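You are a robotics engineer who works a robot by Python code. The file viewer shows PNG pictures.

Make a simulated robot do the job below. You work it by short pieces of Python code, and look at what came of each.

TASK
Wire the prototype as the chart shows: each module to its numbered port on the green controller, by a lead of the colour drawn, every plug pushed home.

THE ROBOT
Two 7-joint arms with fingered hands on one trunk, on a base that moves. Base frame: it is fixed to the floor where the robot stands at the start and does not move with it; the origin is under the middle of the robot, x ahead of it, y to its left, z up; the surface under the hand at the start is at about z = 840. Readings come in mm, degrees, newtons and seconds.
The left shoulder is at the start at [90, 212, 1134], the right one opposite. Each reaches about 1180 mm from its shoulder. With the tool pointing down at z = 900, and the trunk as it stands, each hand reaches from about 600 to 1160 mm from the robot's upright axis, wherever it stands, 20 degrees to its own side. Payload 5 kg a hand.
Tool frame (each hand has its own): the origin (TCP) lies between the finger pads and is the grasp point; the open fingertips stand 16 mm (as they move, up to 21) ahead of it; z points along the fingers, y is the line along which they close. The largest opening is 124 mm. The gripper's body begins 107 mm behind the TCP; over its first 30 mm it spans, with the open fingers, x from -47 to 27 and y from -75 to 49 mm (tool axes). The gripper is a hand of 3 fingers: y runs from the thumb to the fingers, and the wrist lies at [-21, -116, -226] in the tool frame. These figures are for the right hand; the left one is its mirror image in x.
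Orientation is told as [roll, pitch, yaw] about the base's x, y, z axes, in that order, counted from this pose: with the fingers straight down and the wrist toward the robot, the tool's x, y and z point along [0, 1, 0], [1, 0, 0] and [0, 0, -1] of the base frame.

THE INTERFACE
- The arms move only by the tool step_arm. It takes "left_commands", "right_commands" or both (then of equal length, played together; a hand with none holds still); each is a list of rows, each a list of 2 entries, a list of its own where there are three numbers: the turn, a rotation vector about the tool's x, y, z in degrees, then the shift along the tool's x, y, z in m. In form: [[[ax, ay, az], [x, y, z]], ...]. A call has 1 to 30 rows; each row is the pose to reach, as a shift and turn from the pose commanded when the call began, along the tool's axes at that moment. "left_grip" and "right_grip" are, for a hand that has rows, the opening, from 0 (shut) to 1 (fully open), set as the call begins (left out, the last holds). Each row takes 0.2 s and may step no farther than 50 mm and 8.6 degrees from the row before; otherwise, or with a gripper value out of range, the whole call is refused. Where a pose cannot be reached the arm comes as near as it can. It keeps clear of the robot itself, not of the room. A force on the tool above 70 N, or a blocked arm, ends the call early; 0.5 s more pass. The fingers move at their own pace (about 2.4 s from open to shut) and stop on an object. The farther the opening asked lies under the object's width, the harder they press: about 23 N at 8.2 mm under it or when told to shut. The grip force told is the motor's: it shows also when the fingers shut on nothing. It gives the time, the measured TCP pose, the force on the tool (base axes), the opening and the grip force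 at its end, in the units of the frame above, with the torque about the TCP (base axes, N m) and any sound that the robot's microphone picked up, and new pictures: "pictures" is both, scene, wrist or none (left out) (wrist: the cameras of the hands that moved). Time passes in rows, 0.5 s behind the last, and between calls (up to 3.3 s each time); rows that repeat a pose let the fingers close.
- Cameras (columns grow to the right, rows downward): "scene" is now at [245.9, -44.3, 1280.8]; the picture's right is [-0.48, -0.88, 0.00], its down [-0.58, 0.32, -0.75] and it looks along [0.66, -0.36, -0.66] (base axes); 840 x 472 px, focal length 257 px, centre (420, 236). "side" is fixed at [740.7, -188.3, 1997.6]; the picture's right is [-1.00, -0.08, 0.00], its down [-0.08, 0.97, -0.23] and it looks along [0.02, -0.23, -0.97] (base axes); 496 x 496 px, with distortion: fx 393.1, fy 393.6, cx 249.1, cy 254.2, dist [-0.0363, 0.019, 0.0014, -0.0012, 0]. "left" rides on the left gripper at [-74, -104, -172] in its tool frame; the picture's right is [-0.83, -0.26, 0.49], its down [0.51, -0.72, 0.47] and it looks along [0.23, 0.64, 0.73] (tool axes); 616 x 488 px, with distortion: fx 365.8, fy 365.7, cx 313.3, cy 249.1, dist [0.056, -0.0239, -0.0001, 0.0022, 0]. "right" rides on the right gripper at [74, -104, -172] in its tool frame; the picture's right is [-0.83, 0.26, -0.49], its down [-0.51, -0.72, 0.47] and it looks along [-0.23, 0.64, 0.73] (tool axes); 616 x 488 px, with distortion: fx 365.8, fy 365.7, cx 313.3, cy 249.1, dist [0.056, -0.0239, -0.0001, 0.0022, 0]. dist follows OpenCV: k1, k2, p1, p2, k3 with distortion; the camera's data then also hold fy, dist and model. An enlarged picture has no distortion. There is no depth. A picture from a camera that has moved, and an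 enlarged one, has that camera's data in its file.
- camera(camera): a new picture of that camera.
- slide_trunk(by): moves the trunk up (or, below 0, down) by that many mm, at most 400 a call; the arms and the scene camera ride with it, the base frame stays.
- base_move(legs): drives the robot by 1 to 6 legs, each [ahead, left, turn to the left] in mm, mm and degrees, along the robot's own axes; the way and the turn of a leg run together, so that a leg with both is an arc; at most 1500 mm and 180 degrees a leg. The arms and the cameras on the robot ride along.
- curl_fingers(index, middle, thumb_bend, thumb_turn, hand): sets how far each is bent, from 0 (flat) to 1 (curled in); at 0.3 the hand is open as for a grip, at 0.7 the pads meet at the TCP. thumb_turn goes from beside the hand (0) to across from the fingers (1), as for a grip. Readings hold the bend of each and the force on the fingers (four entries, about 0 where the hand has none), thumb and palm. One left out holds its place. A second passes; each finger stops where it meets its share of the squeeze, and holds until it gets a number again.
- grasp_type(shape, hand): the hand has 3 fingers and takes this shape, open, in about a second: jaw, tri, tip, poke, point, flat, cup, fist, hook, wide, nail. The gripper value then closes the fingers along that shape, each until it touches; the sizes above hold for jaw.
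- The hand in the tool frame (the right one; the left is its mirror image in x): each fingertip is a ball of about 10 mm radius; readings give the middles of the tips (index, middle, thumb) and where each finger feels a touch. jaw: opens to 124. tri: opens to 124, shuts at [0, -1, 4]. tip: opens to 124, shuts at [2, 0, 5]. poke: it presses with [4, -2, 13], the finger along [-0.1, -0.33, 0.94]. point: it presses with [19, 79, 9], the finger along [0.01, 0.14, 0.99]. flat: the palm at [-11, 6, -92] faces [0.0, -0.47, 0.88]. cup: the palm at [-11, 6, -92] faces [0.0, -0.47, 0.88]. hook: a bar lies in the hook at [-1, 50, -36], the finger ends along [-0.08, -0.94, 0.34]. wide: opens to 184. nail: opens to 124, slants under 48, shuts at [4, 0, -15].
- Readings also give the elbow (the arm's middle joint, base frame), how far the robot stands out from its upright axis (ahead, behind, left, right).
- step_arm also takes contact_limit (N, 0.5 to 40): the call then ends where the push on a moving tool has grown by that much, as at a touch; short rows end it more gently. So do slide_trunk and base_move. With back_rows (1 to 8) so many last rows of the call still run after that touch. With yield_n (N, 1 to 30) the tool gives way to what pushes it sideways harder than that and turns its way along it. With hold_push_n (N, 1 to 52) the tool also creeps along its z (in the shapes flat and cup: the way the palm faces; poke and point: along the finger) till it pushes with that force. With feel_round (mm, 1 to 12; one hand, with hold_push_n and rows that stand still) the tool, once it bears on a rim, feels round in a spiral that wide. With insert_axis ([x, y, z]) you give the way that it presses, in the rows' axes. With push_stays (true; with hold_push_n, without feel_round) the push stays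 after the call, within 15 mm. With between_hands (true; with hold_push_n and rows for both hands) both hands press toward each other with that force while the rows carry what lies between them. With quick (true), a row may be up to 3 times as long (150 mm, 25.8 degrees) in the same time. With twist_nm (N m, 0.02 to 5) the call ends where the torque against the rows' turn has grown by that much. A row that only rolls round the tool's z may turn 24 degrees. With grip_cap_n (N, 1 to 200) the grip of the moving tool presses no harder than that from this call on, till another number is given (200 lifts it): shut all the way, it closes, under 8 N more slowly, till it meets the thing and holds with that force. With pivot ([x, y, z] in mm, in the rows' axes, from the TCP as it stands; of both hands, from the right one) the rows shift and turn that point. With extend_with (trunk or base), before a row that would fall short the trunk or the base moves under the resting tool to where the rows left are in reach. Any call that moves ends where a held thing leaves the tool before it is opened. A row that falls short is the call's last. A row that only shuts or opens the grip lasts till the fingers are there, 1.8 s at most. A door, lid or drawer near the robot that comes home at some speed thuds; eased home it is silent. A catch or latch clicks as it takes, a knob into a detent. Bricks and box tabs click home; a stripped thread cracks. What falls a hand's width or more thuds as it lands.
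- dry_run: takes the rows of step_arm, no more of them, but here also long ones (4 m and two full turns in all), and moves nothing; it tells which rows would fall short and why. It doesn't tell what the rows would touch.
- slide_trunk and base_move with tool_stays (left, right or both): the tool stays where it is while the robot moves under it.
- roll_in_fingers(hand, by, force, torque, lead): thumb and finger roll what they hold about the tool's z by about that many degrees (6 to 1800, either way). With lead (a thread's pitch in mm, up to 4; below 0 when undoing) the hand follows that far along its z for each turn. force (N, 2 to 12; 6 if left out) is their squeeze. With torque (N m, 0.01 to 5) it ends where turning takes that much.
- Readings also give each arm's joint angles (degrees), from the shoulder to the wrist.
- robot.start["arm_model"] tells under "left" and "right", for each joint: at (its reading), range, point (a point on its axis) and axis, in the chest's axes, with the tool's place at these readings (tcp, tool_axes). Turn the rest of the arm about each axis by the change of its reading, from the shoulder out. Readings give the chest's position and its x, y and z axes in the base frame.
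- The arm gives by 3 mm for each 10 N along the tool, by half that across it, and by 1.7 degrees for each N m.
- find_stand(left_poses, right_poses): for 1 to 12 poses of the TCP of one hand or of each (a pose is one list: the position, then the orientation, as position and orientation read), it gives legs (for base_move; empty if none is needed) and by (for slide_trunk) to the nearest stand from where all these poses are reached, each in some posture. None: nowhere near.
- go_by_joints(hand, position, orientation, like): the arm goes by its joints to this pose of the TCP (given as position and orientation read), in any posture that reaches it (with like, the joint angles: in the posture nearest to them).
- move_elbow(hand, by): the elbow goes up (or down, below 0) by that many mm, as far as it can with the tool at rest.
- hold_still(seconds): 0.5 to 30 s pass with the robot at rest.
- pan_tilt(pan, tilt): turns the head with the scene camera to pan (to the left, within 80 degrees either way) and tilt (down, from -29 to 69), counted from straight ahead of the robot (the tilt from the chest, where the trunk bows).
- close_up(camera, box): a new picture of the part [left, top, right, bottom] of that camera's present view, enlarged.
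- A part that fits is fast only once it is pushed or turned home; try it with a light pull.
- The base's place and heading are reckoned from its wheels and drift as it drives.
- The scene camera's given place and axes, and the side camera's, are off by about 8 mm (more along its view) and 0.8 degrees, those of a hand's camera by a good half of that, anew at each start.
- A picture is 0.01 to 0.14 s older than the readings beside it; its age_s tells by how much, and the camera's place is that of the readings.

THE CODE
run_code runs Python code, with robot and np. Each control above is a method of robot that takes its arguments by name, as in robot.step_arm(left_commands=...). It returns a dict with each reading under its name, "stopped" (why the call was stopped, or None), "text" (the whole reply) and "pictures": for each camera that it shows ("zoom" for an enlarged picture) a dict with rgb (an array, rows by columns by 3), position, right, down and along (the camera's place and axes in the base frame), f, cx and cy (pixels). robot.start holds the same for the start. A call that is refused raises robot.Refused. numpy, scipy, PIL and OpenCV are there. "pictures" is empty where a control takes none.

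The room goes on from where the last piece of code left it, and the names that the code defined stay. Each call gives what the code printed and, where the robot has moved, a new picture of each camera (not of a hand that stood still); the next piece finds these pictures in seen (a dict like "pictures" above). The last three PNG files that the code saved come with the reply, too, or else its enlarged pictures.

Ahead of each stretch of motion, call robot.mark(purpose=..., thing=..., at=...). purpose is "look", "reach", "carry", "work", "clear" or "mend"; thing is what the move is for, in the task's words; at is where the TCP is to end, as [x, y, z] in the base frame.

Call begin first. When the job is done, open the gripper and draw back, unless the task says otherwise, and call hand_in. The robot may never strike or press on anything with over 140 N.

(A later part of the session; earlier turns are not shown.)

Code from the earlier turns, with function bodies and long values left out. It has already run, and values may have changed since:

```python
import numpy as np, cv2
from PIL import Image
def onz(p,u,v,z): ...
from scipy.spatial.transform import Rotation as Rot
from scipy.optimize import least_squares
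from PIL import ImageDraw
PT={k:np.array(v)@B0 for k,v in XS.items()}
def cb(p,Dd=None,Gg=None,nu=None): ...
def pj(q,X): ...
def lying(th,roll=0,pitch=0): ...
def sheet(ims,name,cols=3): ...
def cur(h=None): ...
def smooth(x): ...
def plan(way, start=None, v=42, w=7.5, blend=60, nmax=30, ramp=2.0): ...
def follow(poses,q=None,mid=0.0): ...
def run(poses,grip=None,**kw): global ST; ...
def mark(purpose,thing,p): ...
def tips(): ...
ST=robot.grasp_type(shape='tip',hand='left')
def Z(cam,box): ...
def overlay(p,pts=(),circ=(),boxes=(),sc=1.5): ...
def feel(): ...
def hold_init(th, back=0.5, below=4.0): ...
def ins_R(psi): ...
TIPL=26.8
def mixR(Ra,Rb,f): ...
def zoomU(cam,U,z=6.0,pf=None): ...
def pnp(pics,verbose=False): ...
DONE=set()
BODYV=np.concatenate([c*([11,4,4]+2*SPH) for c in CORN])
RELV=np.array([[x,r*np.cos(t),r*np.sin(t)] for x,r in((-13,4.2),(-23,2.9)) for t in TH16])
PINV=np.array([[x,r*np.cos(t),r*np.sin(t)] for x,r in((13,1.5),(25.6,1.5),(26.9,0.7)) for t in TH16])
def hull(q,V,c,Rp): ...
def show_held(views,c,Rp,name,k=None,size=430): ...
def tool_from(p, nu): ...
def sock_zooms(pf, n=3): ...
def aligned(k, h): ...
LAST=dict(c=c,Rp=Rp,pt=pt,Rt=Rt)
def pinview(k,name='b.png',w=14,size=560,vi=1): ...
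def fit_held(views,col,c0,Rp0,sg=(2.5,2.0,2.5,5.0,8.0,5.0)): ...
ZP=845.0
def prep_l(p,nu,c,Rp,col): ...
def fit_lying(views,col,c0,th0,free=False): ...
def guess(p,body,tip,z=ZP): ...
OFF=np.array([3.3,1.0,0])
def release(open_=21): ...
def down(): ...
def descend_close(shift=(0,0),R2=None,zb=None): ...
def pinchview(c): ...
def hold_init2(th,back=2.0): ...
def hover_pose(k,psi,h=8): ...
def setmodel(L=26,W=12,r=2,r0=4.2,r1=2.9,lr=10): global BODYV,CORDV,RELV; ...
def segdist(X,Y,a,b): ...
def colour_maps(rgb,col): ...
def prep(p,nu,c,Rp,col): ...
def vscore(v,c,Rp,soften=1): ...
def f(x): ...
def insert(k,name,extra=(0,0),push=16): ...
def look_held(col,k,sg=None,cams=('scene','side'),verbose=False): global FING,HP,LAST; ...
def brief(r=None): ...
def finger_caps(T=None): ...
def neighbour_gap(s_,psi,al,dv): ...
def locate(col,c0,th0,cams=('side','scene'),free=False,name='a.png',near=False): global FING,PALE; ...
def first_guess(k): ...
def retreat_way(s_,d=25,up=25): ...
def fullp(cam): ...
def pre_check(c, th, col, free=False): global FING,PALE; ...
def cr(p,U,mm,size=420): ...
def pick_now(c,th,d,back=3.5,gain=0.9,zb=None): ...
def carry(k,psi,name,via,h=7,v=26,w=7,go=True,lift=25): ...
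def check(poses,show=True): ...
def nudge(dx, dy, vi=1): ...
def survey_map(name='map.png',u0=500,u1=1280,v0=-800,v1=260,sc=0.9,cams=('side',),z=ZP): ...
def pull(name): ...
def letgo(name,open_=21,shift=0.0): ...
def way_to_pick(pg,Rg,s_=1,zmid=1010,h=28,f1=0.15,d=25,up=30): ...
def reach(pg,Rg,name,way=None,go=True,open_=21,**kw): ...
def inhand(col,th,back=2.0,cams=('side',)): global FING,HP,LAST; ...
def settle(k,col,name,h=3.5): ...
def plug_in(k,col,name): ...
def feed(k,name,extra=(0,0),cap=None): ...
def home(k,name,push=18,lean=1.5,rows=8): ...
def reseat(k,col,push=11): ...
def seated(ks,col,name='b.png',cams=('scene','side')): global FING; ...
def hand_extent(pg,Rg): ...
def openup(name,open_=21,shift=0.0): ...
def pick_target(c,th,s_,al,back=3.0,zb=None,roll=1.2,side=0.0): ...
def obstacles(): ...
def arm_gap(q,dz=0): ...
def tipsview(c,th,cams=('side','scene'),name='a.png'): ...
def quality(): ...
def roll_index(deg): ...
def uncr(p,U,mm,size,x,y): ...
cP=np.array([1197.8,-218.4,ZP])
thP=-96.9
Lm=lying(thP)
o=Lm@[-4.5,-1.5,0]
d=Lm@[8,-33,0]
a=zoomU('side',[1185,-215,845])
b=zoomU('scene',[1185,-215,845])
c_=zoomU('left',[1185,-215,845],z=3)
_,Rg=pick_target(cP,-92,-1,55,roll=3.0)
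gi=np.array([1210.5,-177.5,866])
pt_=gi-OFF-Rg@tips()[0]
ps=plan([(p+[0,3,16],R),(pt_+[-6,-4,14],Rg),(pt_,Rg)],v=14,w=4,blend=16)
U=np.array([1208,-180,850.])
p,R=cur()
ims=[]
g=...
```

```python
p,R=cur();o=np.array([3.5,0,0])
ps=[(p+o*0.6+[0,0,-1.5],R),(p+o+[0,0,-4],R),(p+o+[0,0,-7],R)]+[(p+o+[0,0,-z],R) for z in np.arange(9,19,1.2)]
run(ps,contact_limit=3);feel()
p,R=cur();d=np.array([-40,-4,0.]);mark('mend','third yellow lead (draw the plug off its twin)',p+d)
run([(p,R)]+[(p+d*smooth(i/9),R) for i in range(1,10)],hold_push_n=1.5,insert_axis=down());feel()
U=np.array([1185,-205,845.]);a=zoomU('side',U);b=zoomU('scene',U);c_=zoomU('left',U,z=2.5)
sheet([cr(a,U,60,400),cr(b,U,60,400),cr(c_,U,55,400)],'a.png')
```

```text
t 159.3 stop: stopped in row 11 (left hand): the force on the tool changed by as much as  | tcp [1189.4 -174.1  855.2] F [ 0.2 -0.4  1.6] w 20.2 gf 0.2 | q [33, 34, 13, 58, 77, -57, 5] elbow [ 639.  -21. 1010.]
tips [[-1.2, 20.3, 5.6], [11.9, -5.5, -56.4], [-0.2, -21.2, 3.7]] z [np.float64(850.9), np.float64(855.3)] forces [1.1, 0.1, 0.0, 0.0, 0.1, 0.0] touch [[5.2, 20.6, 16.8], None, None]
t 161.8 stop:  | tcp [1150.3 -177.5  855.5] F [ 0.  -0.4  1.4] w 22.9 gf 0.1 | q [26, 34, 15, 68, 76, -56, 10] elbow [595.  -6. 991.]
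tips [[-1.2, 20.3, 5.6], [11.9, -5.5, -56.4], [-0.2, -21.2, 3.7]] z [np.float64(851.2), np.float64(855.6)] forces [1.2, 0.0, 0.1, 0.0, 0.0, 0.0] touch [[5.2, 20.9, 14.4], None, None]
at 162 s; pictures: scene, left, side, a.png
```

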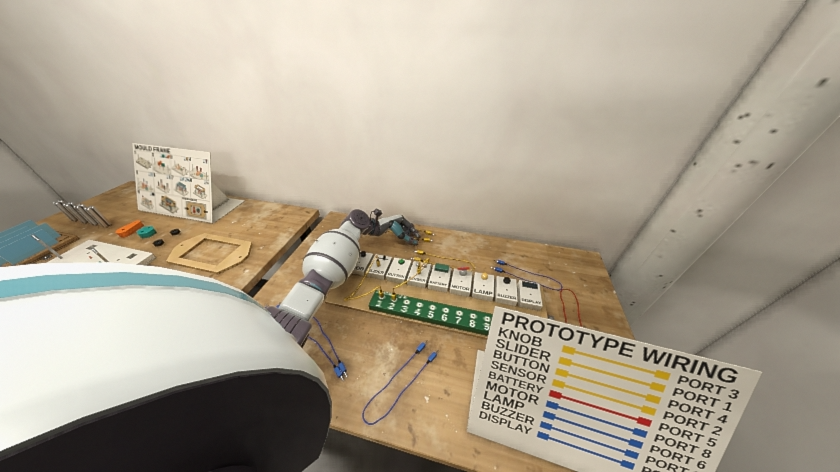

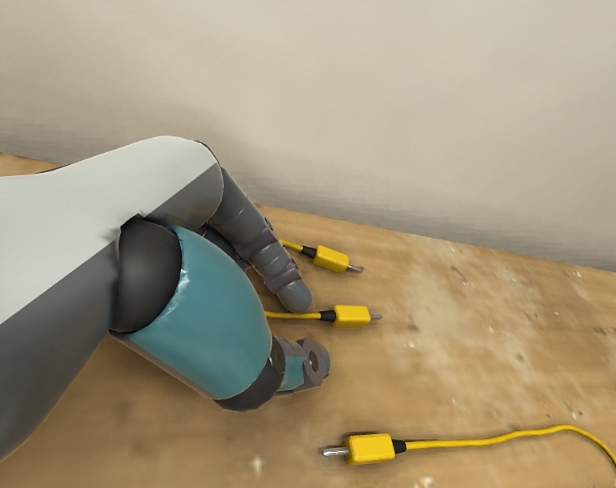

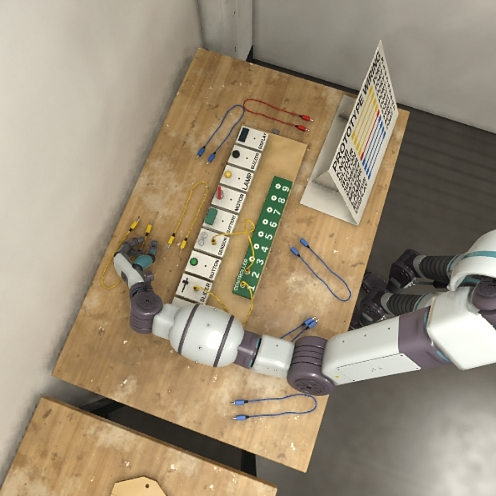

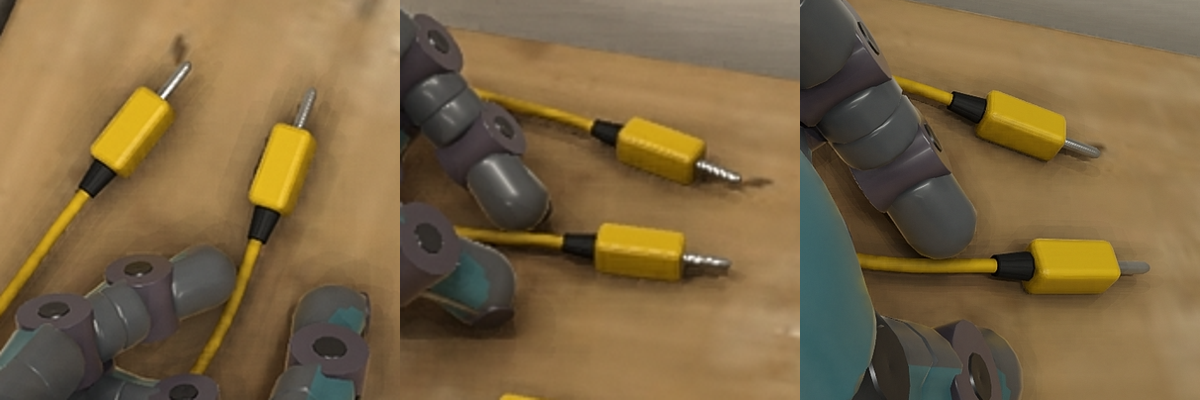

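```python
c0=onz(*uncr(a,U,60,400,283,168),ZP);t0=onz(*uncr(a,U,60,400,313,90),ZP)
cP,thP=locate('Y',c0,np.degrees(np.arctan2(*(t0-c0)[[1,0]])),cams=('side','scene','left'))
pg,Rg=pick_target(cP,thP-4,-1,57,back=2.0,roll=1.5,zb=852.2)
p,R=cur();ps=plan([(p+[1,-6,14],R),(pg+[0,0,17],Rg),(pg+[0,0,5],Rg)],v=12,w=4,blend=14);o=follow(ps+[(pg,Rg)]);print([arm_gap(x[4])[0] for x in o],arm_gap(o[-1][4]),arm_gap(np.radians(ST['left_joint angles'])))
```

```text
plug at [1165.6 -221.5  845. ] th -88.0 change [-0.7  1.2 -0.  -0.1 -1.8 -1. ]
[28, 34, 32, 27, 22, 15, 13, 9] (9, array([1003.,  -21.,  968.]), array([995., -23., 881.])) (25, array([993.,  13., 978.]), array([995., -23., 881.]))
at 162 s; pictures: a.png
```

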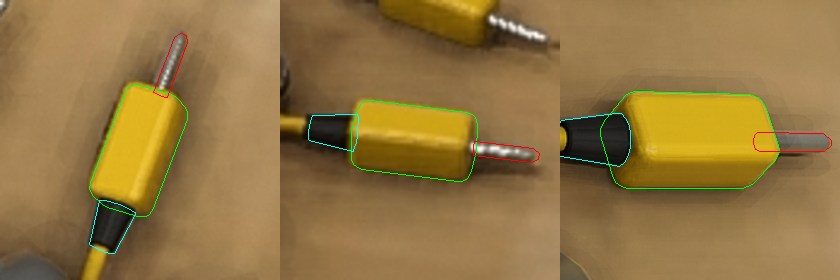

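```python
for al,sk in((57,-4),(55,-4),(55,-8),(53,-4),(57,-10)):
    pg,Rg=pick_target(cP,thP+sk,-1,al,back=2.0,roll=1.5,zb=852.2);o=follow(plan([(pg,Rg)]));print(al,sk,arm_gap(o[-1][4]),'max u',round(max(x[0]+r for x,r in hand_extent(pg+OFF,Rg))))
pg,Rg=pick_target(cP,thP-6,-1,55.5,back=2.0,roll=1.5,zb=852.2)
p,R=cur();mark('reach','third yellow lead, first plug',pg)
run(plan([(p+[1,-6,14],R),(pg+[0,0,17],Rg),(pg+[0,0,6],Rg)],v=12,w=4,blend=14));feel()
cP,thP,dP=pre_check(cP,thP,'Y')
```

```text
57 -4 (9, array([1003.,  -21.,  968.]), array([995., -23., 881.])) max u 1249
55 -4 (14, array([959., -24., 976.]), array([995., -23., 881.])) max u 1249
55 -8 (12, array([973., -19., 978.]), array([995., -23., 881.])) max u 1252
53 -4 (17, array([959., -27., 981.]), array([957., -95., 909.])) max u 1249
57 -10 (6, array([981., -14., 973.]), array([995., -23., 881.])) max u 1253
t 163.6 stop:  | tcp [1162.5 -215.6  859.4] F [-0.1  0.4 -0.3] w 22.7 gf 0.1 | q [29, 32, 13, 66, 76, -56, 8] elbow [609. -25. 988.]
tips [[-1.2, 20.3, 5.6], [11.9, -5.5, -56.4], [-0.2, -21.2, 3.7]] z [np.float64(855.7), np.float64(859.0)] forces [0.0, 0.1, 0.1, 0.0, 0.1, 0.1] touch None
plug moved [ 0.2 -0.7  0. ] -4.4 | pinch from plug centre (along, across, up) [-1.7 -2.5 11.1] | view shift [-0.8  1.7  1.1] | by reading [-3.4 -1.2 13.4]
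at 164 s; pictures: scene, left, side, a.png
```

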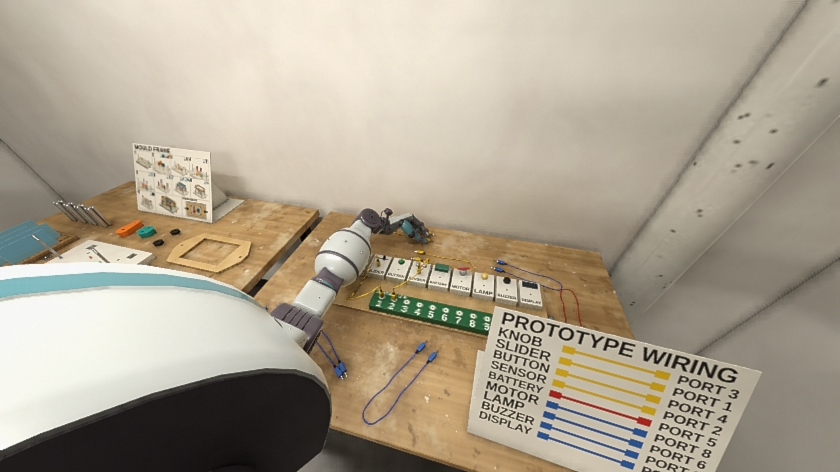

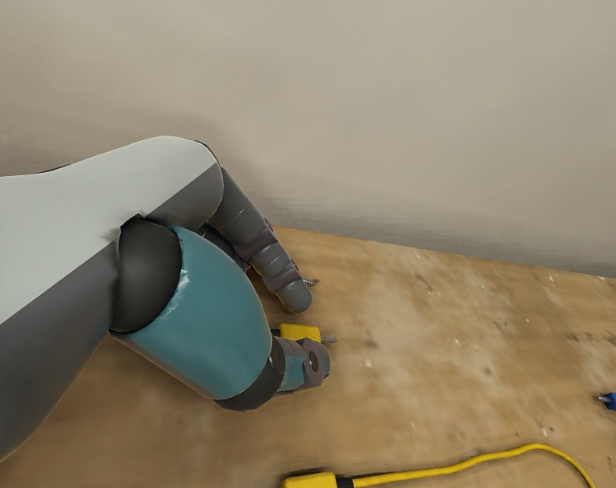

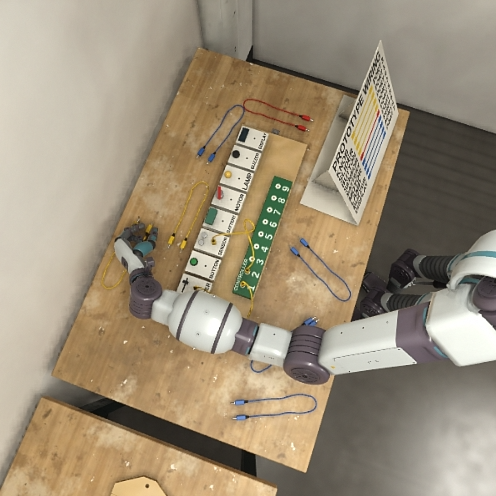

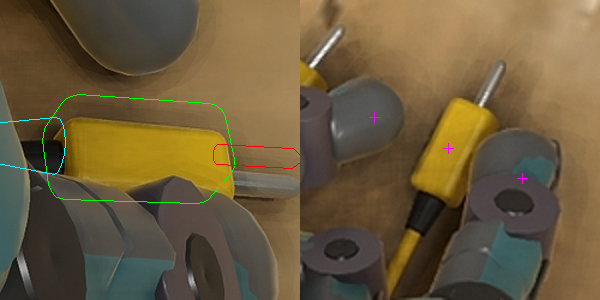

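```python
p,R=cur();p2,R2=roll_index(-2.3);p2=p2+lying(thP)@[-1.0,0,0]
run([(p+(p2-p)*.5-[0,0,1.5],mixR(R,R2,.5))]+[(p2-[0,0,z],R2) for z in(3,4.2,5.4,6.4,7.4,8.4,9.4,10.4)],contact_limit=3.5);feel()
p,R=cur();run([(p,R)]*2,hold_push_n=3,insert_axis=down());feel()
p,R=cur();run([(p,R)]*5,grip=0.0,grip_cap_n=6,hold_push_n=3,insert_axis=down());feel();quality()
pinchview(cP)
```

```text
t 165.5 stop: stopped in row 7 (left hand): the force on the tool changed by as much as w | tcp [1163.9 -216.2  854. ] F [-0.4  0.6  1.2] w 19.2 gf 0.1 | q [29, 31, 14, 65, 77, -54, 4] elbow [608. -28. 987.]
tips [[-1.7, 20.6, 6.1], [11.9, -5.5, -56.4], [-0.2, -21.2, 3.7]] z [np.float64(851.4), np.float64(852.7)] forces [0.1, 0.0, 0.1, 0.0, 2.1, 0.0] touch [None, None, [7.6, -24.4, 15.5]]
t 166.2 stop:  | tcp [1163.9 -216.3  854.1] F [1.4 0.1 2.9] w 18.5 gf 0.0 | q [29, 31, 14, 65, 77, -54, 4] elbow [608. -28. 987.]
tips [[-1.7, 20.6, 6.1], [11.9, -5.5, -56.4], [-0.2, -21.2, 3.7]] z [np.float64(851.5), np.float64(852.8)] forces [0.0, 0.1, 0.0, 0.1, 2.9, 0.0] touch [None, None, [7.7, -23.8, 15.2]]
t 168.4 stop:  | tcp [1163.1 -216.4  853.5] F [-0.7 -1.1  1.9] w 6.5 gf 5.6 | q [28, 31, 14, 65, 77, -54, 4] elbow [606. -27. 987.]
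tips [[-3.6, 12.0, 5.0], [12.2, -2.2, -68.5], [-1.4, -16.8, 3.9]] z [np.float64(853.3), np.float64(853.0)] forces [5.4, 0.1, 0.0, 0.0, 6.9, 0.0] touch [[-1.3, 3.9, 5.4], None, [0.2, -10.9, 7.1]]
touches below the pinch line [1.8 3.4] pinch height 853.1
at 168 s; pictures: scene, left, side, a.png
```

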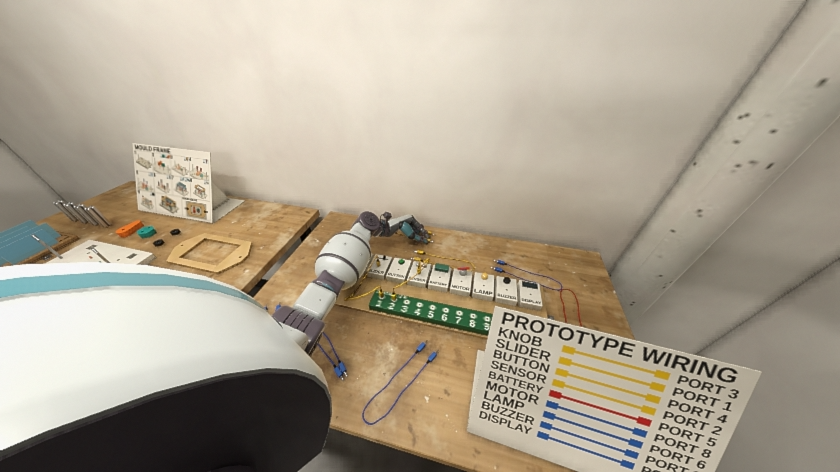

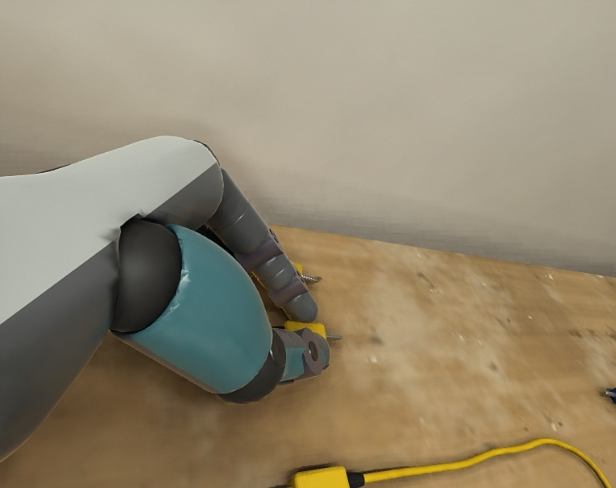

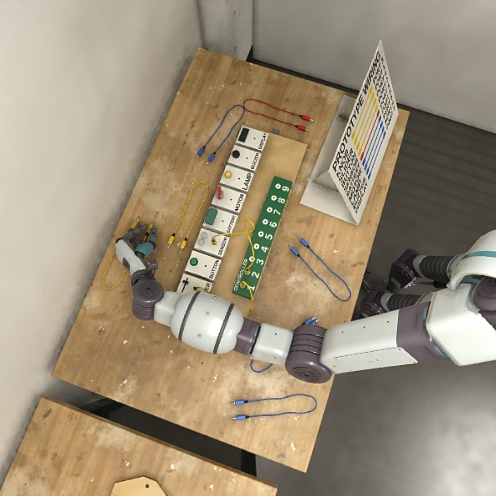

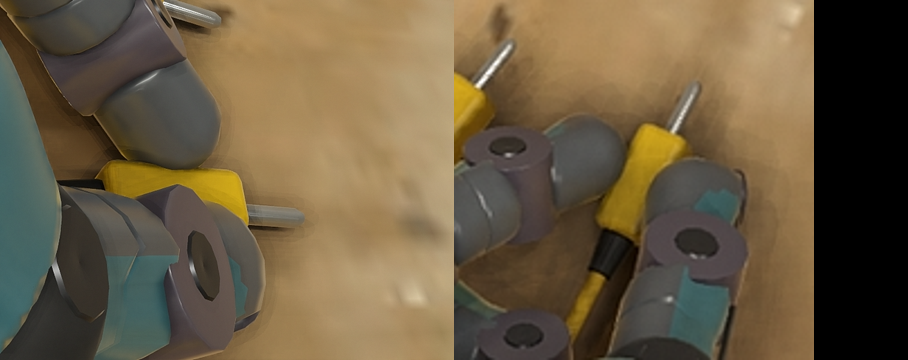

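```python
p,R=cur();mark('carry','third yellow lead to the knob',p+[0,0,16])
run([(p+[0,0,z],R) for z in(4,10,16)]);feel();quality()
inhand('Y',thP,back=2,cams=('side','scene'))
```

```text
t 169.5 stop:  | tcp [1164.3 -216.2  868.1] F [ 0.5  0.  -0.4] w 7.3 gf 3.2 | q [28, 32, 14, 67, 76, -55, 6] elbow [610. -22. 990.]
tips [[-3.3, 10.7, 6.5], [11.9, -4.9, -64.6], [-0.3, -16.9, 3.4]] z [np.float64(866.9), np.float64(866.9)] forces [3.0, 0.0, 0.0, 0.0, 2.9, 0.0] touch [[-1.0, 3.4, 4.8], None, [-0.2, -8.2, 6.4]]
touches below the pinch line [0.7 2. ] pinch height 866.9
change [-2.5  2.  -2.6 -3.8 -1.6 -1.6] centre [1163.9 -221.8  860.7] index [ 0.  11.3  7.3] thumb [  0.8 -16.6   5.4] roll -4.0 pitch 1.7
at 170 s; pictures: scene, left, side, a.png
```

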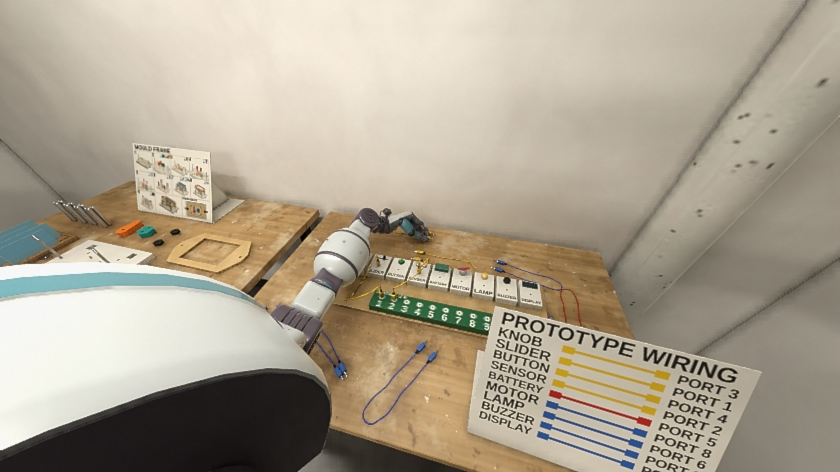

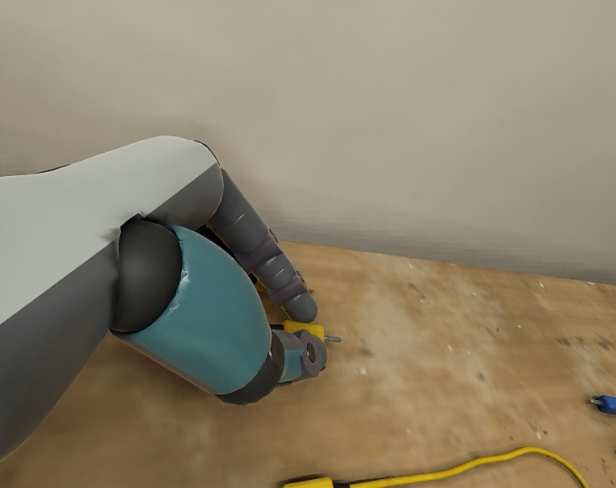

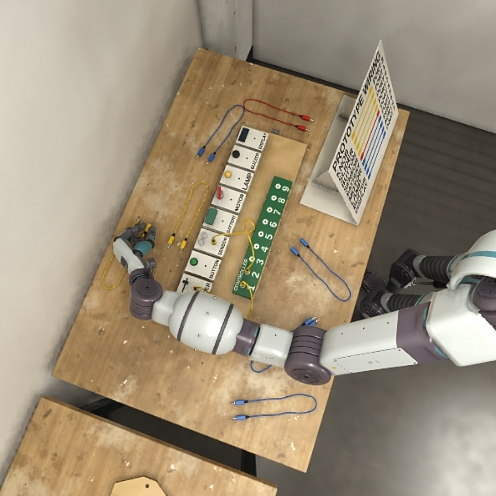

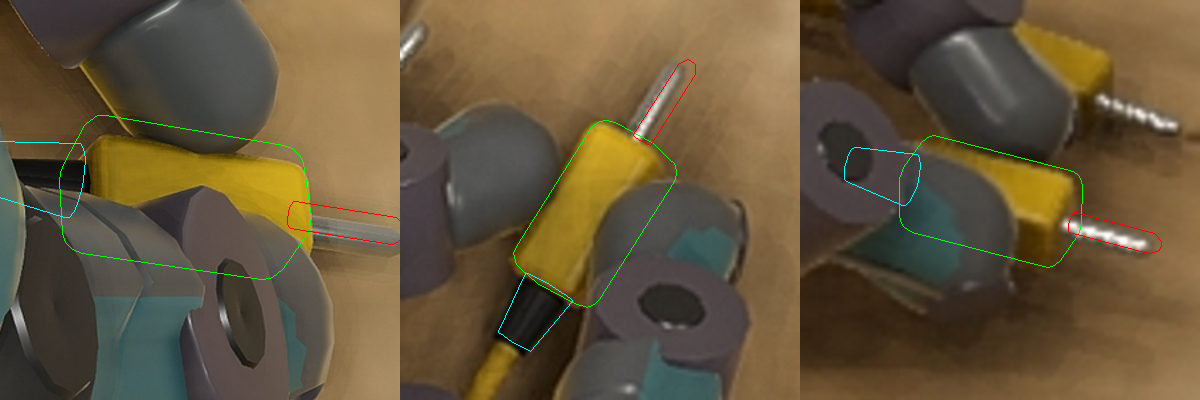

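```python
HP=hold_init(thP,back=0.0,below=6.0);HP=(HP[0]+2.5*HP[1][:,1],HP[1])
p,R=cur();pi,Ri=hover_pose('knob',-110,12)
way=[(p+[0,0,25],R),(np.array([1120,-120,950.]),mixR(R,Ri,0.45)),(np.array([1050,-40,965.]),mixR(R,Ri,0.92)),(pi+[0,0,30],Ri),(pi,Ri)]
ps=plan(way,v=20,w=6,blend=40,ramp=3);r=check(ps);print([arm_gap(x[4])[0] for x in follow(ps)])
if 'every row' in r['text']:
    mark('carry','third yellow lead to the knob',pi);run(ps);feel();quality()
    if ST['left_gripper_width']>2: look_held('Y','knob');pinview('knob',size=300,vi=0)
```

```text
30 rows; model ok True margin 28 arm clr(chart,table,wall) [324.  16. 181.] hand clr [442.  26.  58.] end q [  -1.   41.   36.   93.   96.  -87. -113.] elbow [ 456.  125. 1018.]
dry: every row is in reach
[22, 30, 42, 49, 57, 66, 76, 86, 96, 107, 118, 129, 138, 146, 153, 161, 169, 177, 185, 193, 201, 210, 218, 225, 233, 239, 245, 237, 229, 227]
t 175.9 stop:  | tcp [947.9 -21.7 923. ] F [-0.   0.7  0.3] w 7.2 gf 3.1 | q [-1, 41, 36, 93, 95, -87, -113] elbow [ 456.  121. 1017.]
tips [[-3.3, 10.7, 6.5], [12.2, -4.2, -63.9], [-0.5, -16.8, 3.1]] z [np.float64(917.5), np.float64(917.7)] forces [3.1, 0.1, 0.0, 0.1, 3.0, 0.0] touch [[-2.4, 3.4, 4.8], None, [-0.8, -7.3, 5.8]]
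touches below the pinch line [-0.7  0.9] pinch height 917.6
fit change [ 0.9 -0.4 -0.   2.1  3.4  6.1] | tip-socket [ 0.6  -1.72 10.9 ] | tilt u,v deg [ 1.  -6.9] | rel pinch [ 1.5  1.7 -6.2] | vis-read [ 1.9  2.9 -2.1]
px per mm 10.715041930750074
at 176 s; pictures: scene, left, side, a.png, b.png
```

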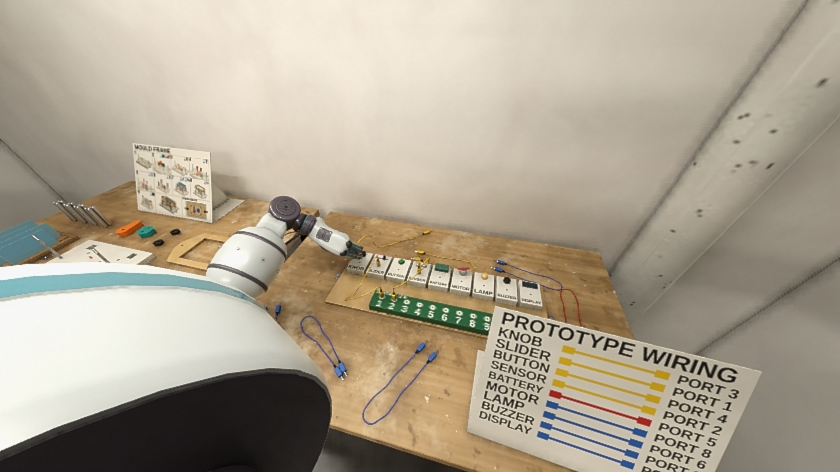

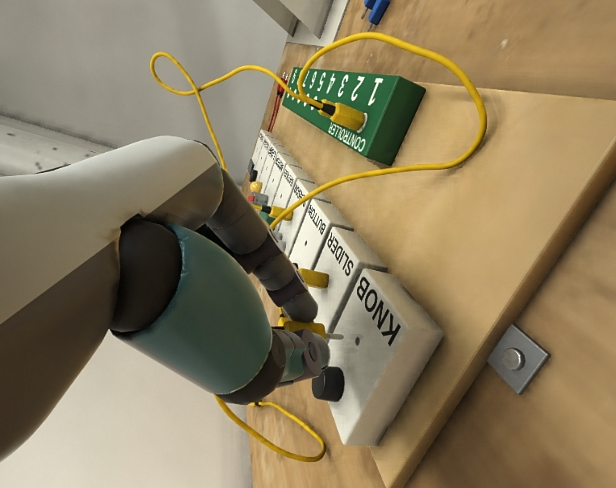

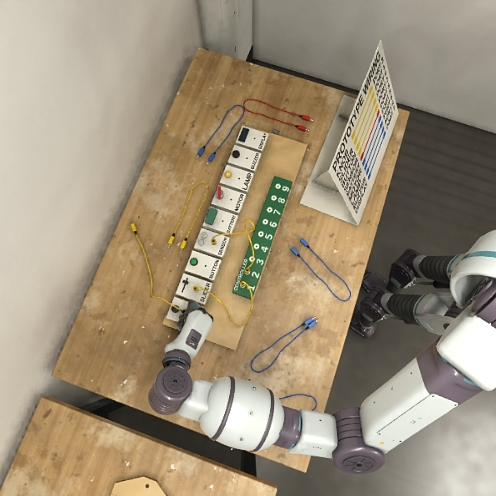

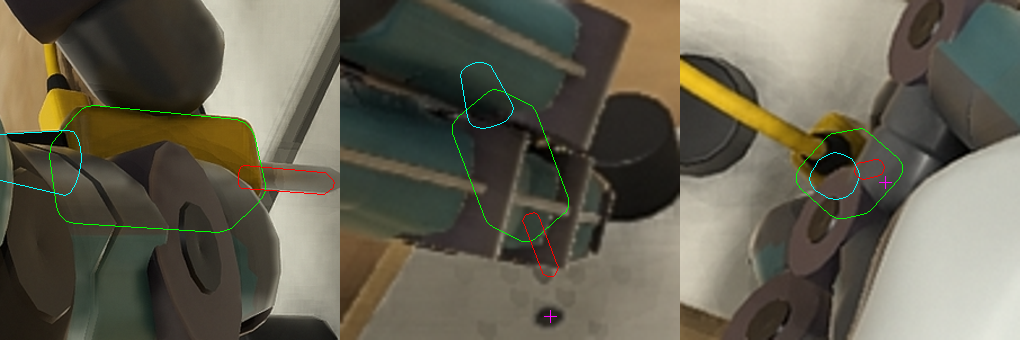

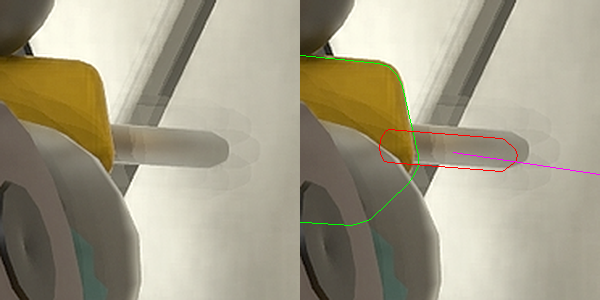

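```python
KV=[]
def kviews(k,mm=(24,24,24),size=440,name='a.png',draw=False):
    global KV
    KV=[];ims=[];c,Rp=LAST['c'],LAST['Rp']
    for (p,nu),m_ in zip(LAST['views'],mm):
        q=cb(p,nu=nu);P,z=pj(q,c+(14 if p['cam']!='side' else 0)*Rp[:,0]);w=int(m_*q['f']/z[0]);l,t=int(P[0,0])-w,int(P[0,1])-w;sc=size/2/w
        im=Image.fromarray(p['rgb']).crop((l,t,l+2*w,t+2*w)).resize((size,size),Image.LANCZOS);im=Image.fromarray(np.clip((np.array(im)/255.)**0.8*275,0,255).astype(np.uint8))
        d=ImageDraw.Draw(im);f=lambda P:[((x-l+0.5)*sc,(y-t+0.5)*sc) for x,y in P]
        if draw:
            for Vv,cl in((BODYV,(0,255,0)),(RELV,(0,255,255)),(PINV,(255,0,0))):
                h=hull(q,Vv,c,Rp);d.line(f(np.r_[h,h[:1]]),fill=cl)
        x,y=f(pj(q,PT[k])[0])[0];d.line([(x-4,y),(x+4,y)],fill=(255,0,255));d.line([(x,y-4),(x,y+4)],fill=(255,0,255))
        ims.append(im);KV.append((q,l,t,sc,size))
    sheet(ims,name,3)
hz=Z('left',[265,280,405,391]);LAST['views'][0]=(hz,pnp(sock_zooms(fullp('left'))+[hz],True))
kviews('knob')
```

```text
left n 7 nu [ 2.06  2.26 -0.71  0.04 -0.14 -0.08] rms 0.19
at 176 s; pictures: a.png
```

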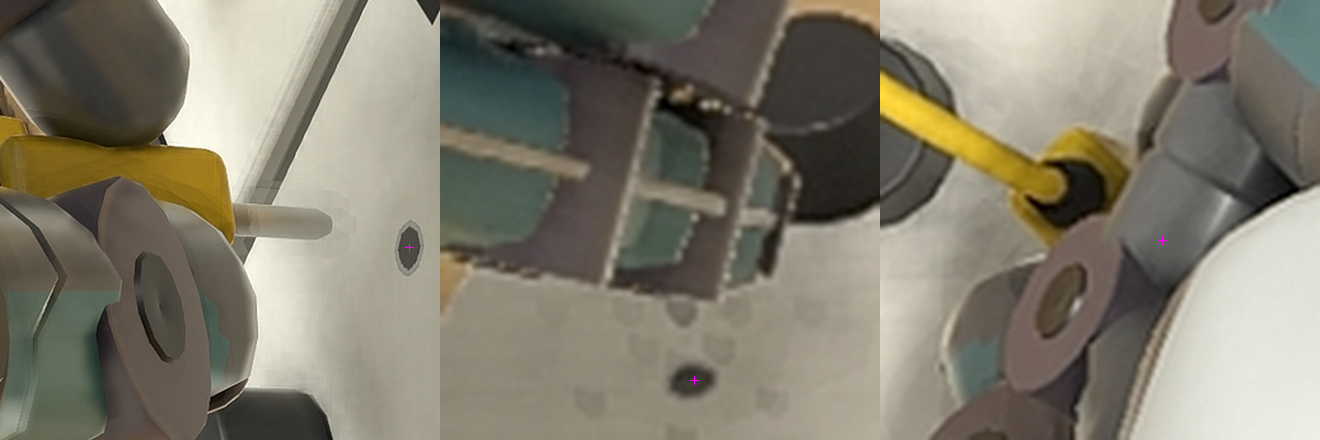

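```python
def kfit(pts,lines=(),k=None):
    # pts: (view, place along the plug, x, y in the sheet); lines: (view, x, y) points on the axis
    global HP
    c0,Rp0=LAST['c'],LAST['Rp']
    def px(i,x,y): q,l,t,sc,size=KV[i];return np.array([(x-i*size)/sc-0.5+l,y/sc-0.5+t])
    def pose(x): return c0+x[:3],Rp0@Rot.from_rotvec([0,x[3],x[4]]).as_matrix()
    def res(x):
        c,Rp=pose(x);r=[x[:3]/6,x[3:]/0.2]
        for i,s_,a,b in pts:
            q=KV[i][0];P,z=pj(q,c+s_*Rp[:,0]);r.append((P[0]-px(i,a,b))*z[0]/q['f']/(0.2 if q['cam']=='left' else 0.35))
        for i,a,b in lines:
            q=KV[i][0];P,z=pj(q,[c+10*Rp[:,0],c+25*Rp[:,0]]);d=(P[1]-P[0])/np.linalg.norm(P[1]-P[0]);e=px(i,a,b)-P[0];r.append([(d[0]*e[1]-d[1]*e[0])*z[0]/q['f']/0.2])
        return np.concatenate(r)
    s=least_squares(res,np.zeros(5));c,Rp=pose(s.x);LAST['c'],LAST['Rp']=c,Rp;HP=(LAST['Rt'].T@(c-LAST['pt']),LAST['Rt'].T@Rp);T=tips()
    print('tip-socket',(c+TIPL*Rp[:,0]-PT[k]).round(2),'tilt',np.degrees(Rp[:2,0]).round(1),'res',s.fun[5:].round(1),'rel pinch',(HP[1].T@(HP[0]-(T[0]+T[2])/2)).round(1))
LAST['pt'],LAST['Rt']=tool_from(*LAST['views'][0])
kfit([(0,25.3,319,223.5),(1,25.3,682,314),(2,-22.5,1054,184),(2,-13,1070,190)],[(0,236,219)],'knob');kviews('knob',draw=True,size=380)
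```

```text
tip-socket [-0.9  -0.89 10.15] tilt [-4.7 -0.7] res [ 0.2  0.2  0.2 -0.5 -0.8 -0.4  0.9  0.6  0.4] rel pinch [ 1.2  3.2 -8.3]
at 176 s; pictures: a.png
```

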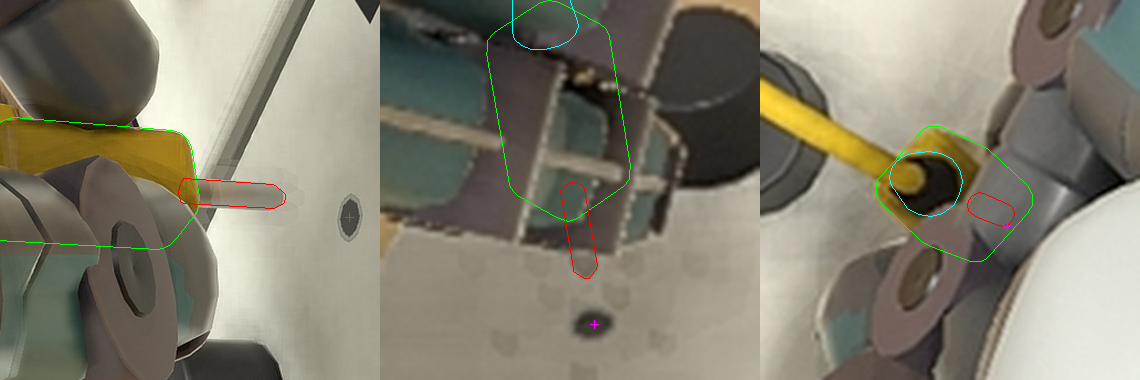

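```python
def look_k(k,size=440):
    # new views, with the plug carried on from its last pose in the hand
    global LAST
    hz=Z('left',[265,280,405,391]);nl=pnp(sock_zooms(fullp('left'))+[hz]);pt,Rt=tool_from(hz,nl);c=pt+Rt@HP[0];Rp=Rt@HP[1];views=[(hz,nl)]
    for cam in('scene','side'):
        a=zoomU(cam,c-[0,0,8]);views.append((a,pnp([a])))
    LAST=dict(c=c,Rp=Rp,pt=pt,Rt=Rt,views=views);print('carried on: tip-socket',(c+TIPL*Rp[:,0]-PT[k]).round(2),'tilt',np.degrees(Rp[:2,0]).round(1))
    kviews(k,size=size,draw=True)
pa,Ra=aligned('knob',2.5);mark('carry','third yellow lead to the knob',pa)
run(plan([(pa,Ra)],v=3,w=2.5));look_k('knob')
```

```text
t 177.1 stop:  | tcp [943.5 -21.9 914.1] F [ 0.4 -0.2  0.4] w 7.2 gf 2.6 | q [-3, 39, 37, 95, 94, -85, -117] elbow [ 441.  115. 1006.]
carried on: tip-socket [-1.08 -1.1   3.06] tilt [-0.2  0.1]
at 177 s; pictures: scene, left, side, a.png
```

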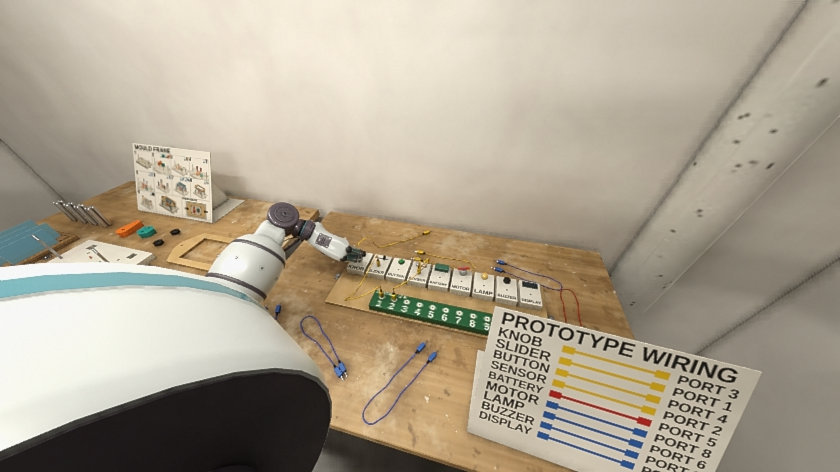

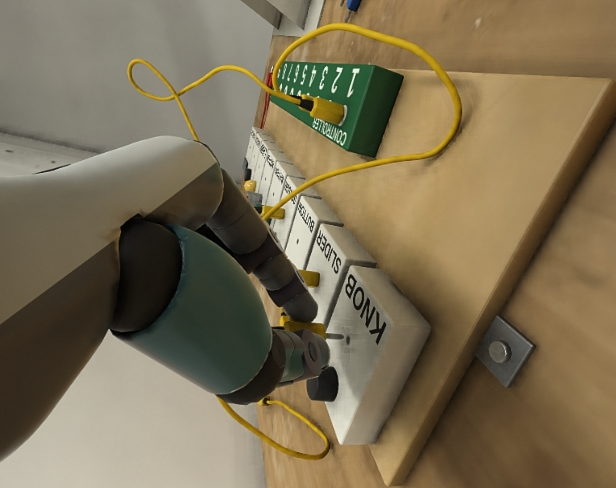

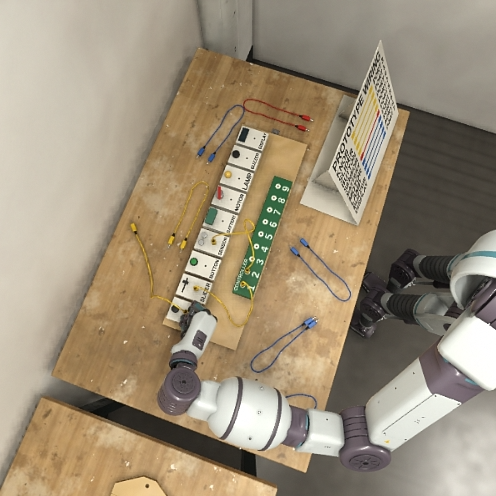

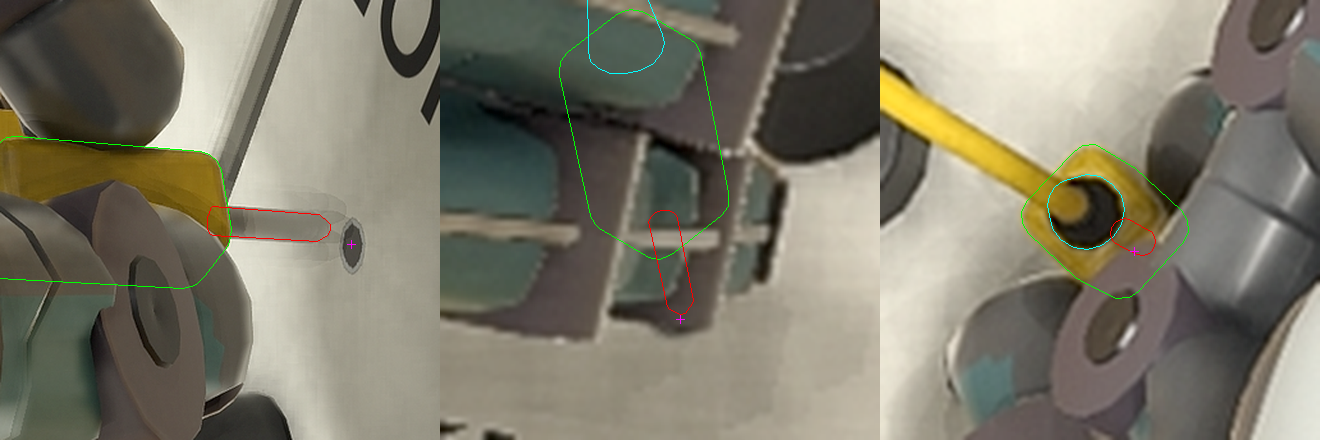

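```python
def feed(k,name,extra=(0,0),cap=None,limit=4,deep=11.5):
    h0=(LAST['c']+TIPL*LAST['Rp'][:,0]-PT[k])[2]
    p,R=cur();pa,Ra=aligned(k,h0);pa=pa+[extra[0],extra[1],0];dz0=pa[2]
    lat=np.linalg.norm(pa-p);ang=np.degrees(Rot.from_matrix(R.T@Ra).magnitude());n=int(max(2,np.ceil(lat/2.5),np.ceil(ang/2.0),np.ceil((h0-2.5)/3)))
    top=min(h0,2.5);ps=[]
    for i in range(1,n+1): f=i/n;ps.append((p+(pa-p)*min(1,f*1.3)+[0,0,(top-h0)*f],mixR(R,Ra,min(1,f*1.3))))
    ps+=[(pa+[0,0,h-h0],Ra) for h in np.arange(top-0.8,-deep,-1.1)]
    mark('work',name,pa+[0,0,-13.8-h0])
    gf=ST['left_finger_force'];cap=cap or (max(3.0,round(gf,1)) if gf<18 else None)
    run(ps,contact_limit=limit,**({'grip_cap_n':cap} if cap else {}));depth=dz0-cur()[0][2]-h0;print('depth about',round(depth,1));return depth>4.5
feed('knob','third yellow lead into the knob',limit=2.5,deep=8.5);feel();look_k('knob')
```

```text
t 179.7 stop: stopped in row 11 (left hand): the force on the tool changed by as much as  | tcp [945.9 -21.3 906.4] F [ 1.  -0.5  0.3] w 7.7 gf 2.8 | q [-2, 39, 37, 94, 94, -85, -118] elbow [ 439.  115. 1007.]
depth about 4.6
tips [[-3.1, 12.3, 6.4], [12.2, -4.2, -63.9], [-0.5, -16.8, 3.1]] z [np.float64(900.9), np.float64(901.8)] forces [3.5, 0.0, 0.0, 0.1, 3.0, 0.1] touch [[-1.7, 3.6, 5.3], None, [-0.6, -7.9, 5.5]]
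carried on: tip-socket [ 0.09  1.37 -4.02] tilt [-0.2  0.1]
at 180 s; pictures: scene, left, side, a.png
```

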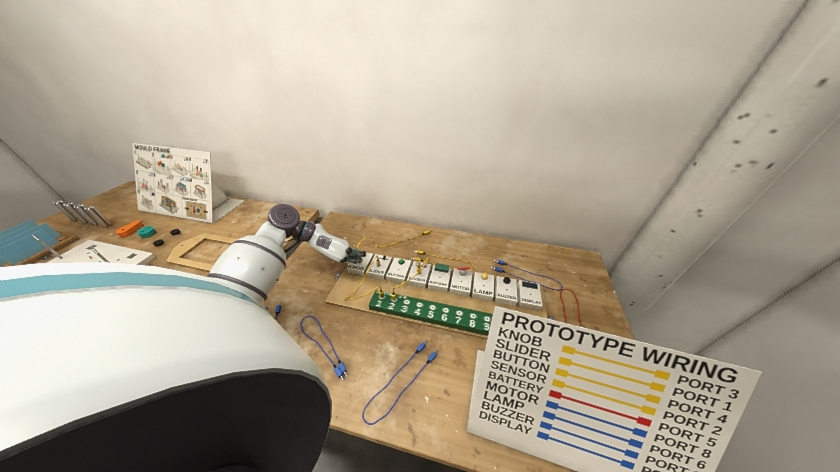

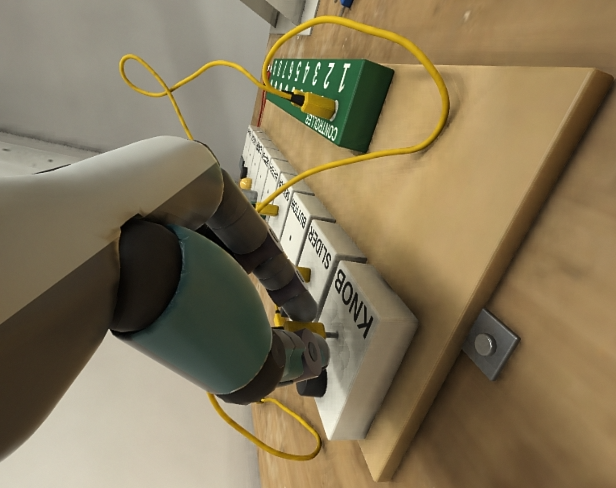

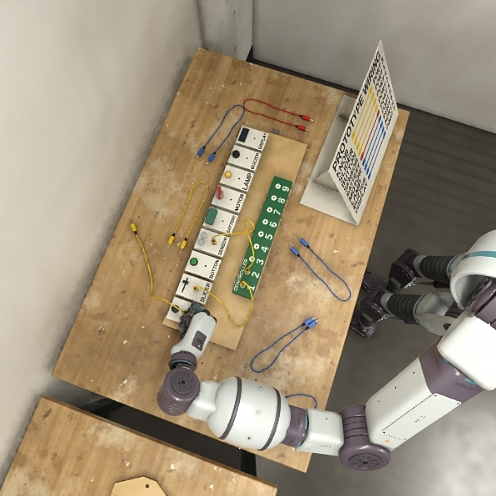

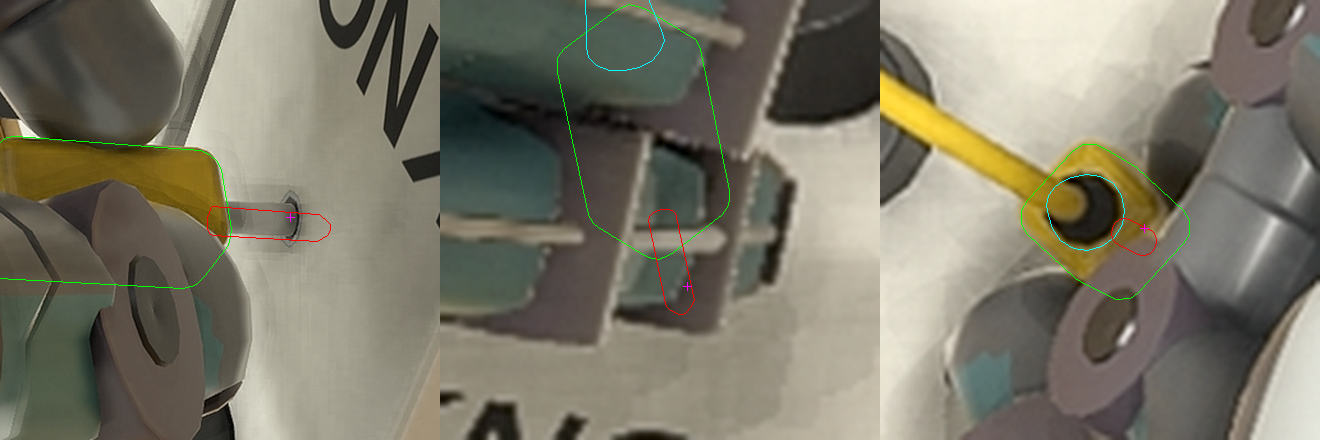

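```python
import inspect
brief();feel();print(DONE)
look_k('knob')
print(HP)
survey_map('map.png')
```

```text
t 179.7 stop: stopped in row 11 (left hand): the force on the tool changed by as much as  | tcp [945.9 -21.3 906.4] F [ 1.  -0.5  0.3] w 7.7 gf 2.8 | q [-2, 39, 37, 94, 94, -85, -118] elbow [ 439.  115. 1007.]
tips [[-3.1, 12.3, 6.4], [12.2, -4.2, -63.9], [-0.5, -16.8, 3.1]] z [np.float64(900.9), np.float64(901.8)] forces [3.5, 0.0, 0.0, 0.1, 3.0, 0.1] touch [[-1.7, 3.6, 5.3], None, [-0.6, -7.9, 5.5]]
{1, 2, 'slider', 'sensor'}
carried on: tip-socket [ 0.09  1.38 -4.02] tilt [-0.2  0.1]
(array([ 3.43,  0.52, 11.07]), array([[-0.62, -0.12, -0.78],
       [-0.11,  0.99, -0.06],
       [ 0.78,  0.05, -0.63]]))
at 180 s; pictures: a.png, map.png
```

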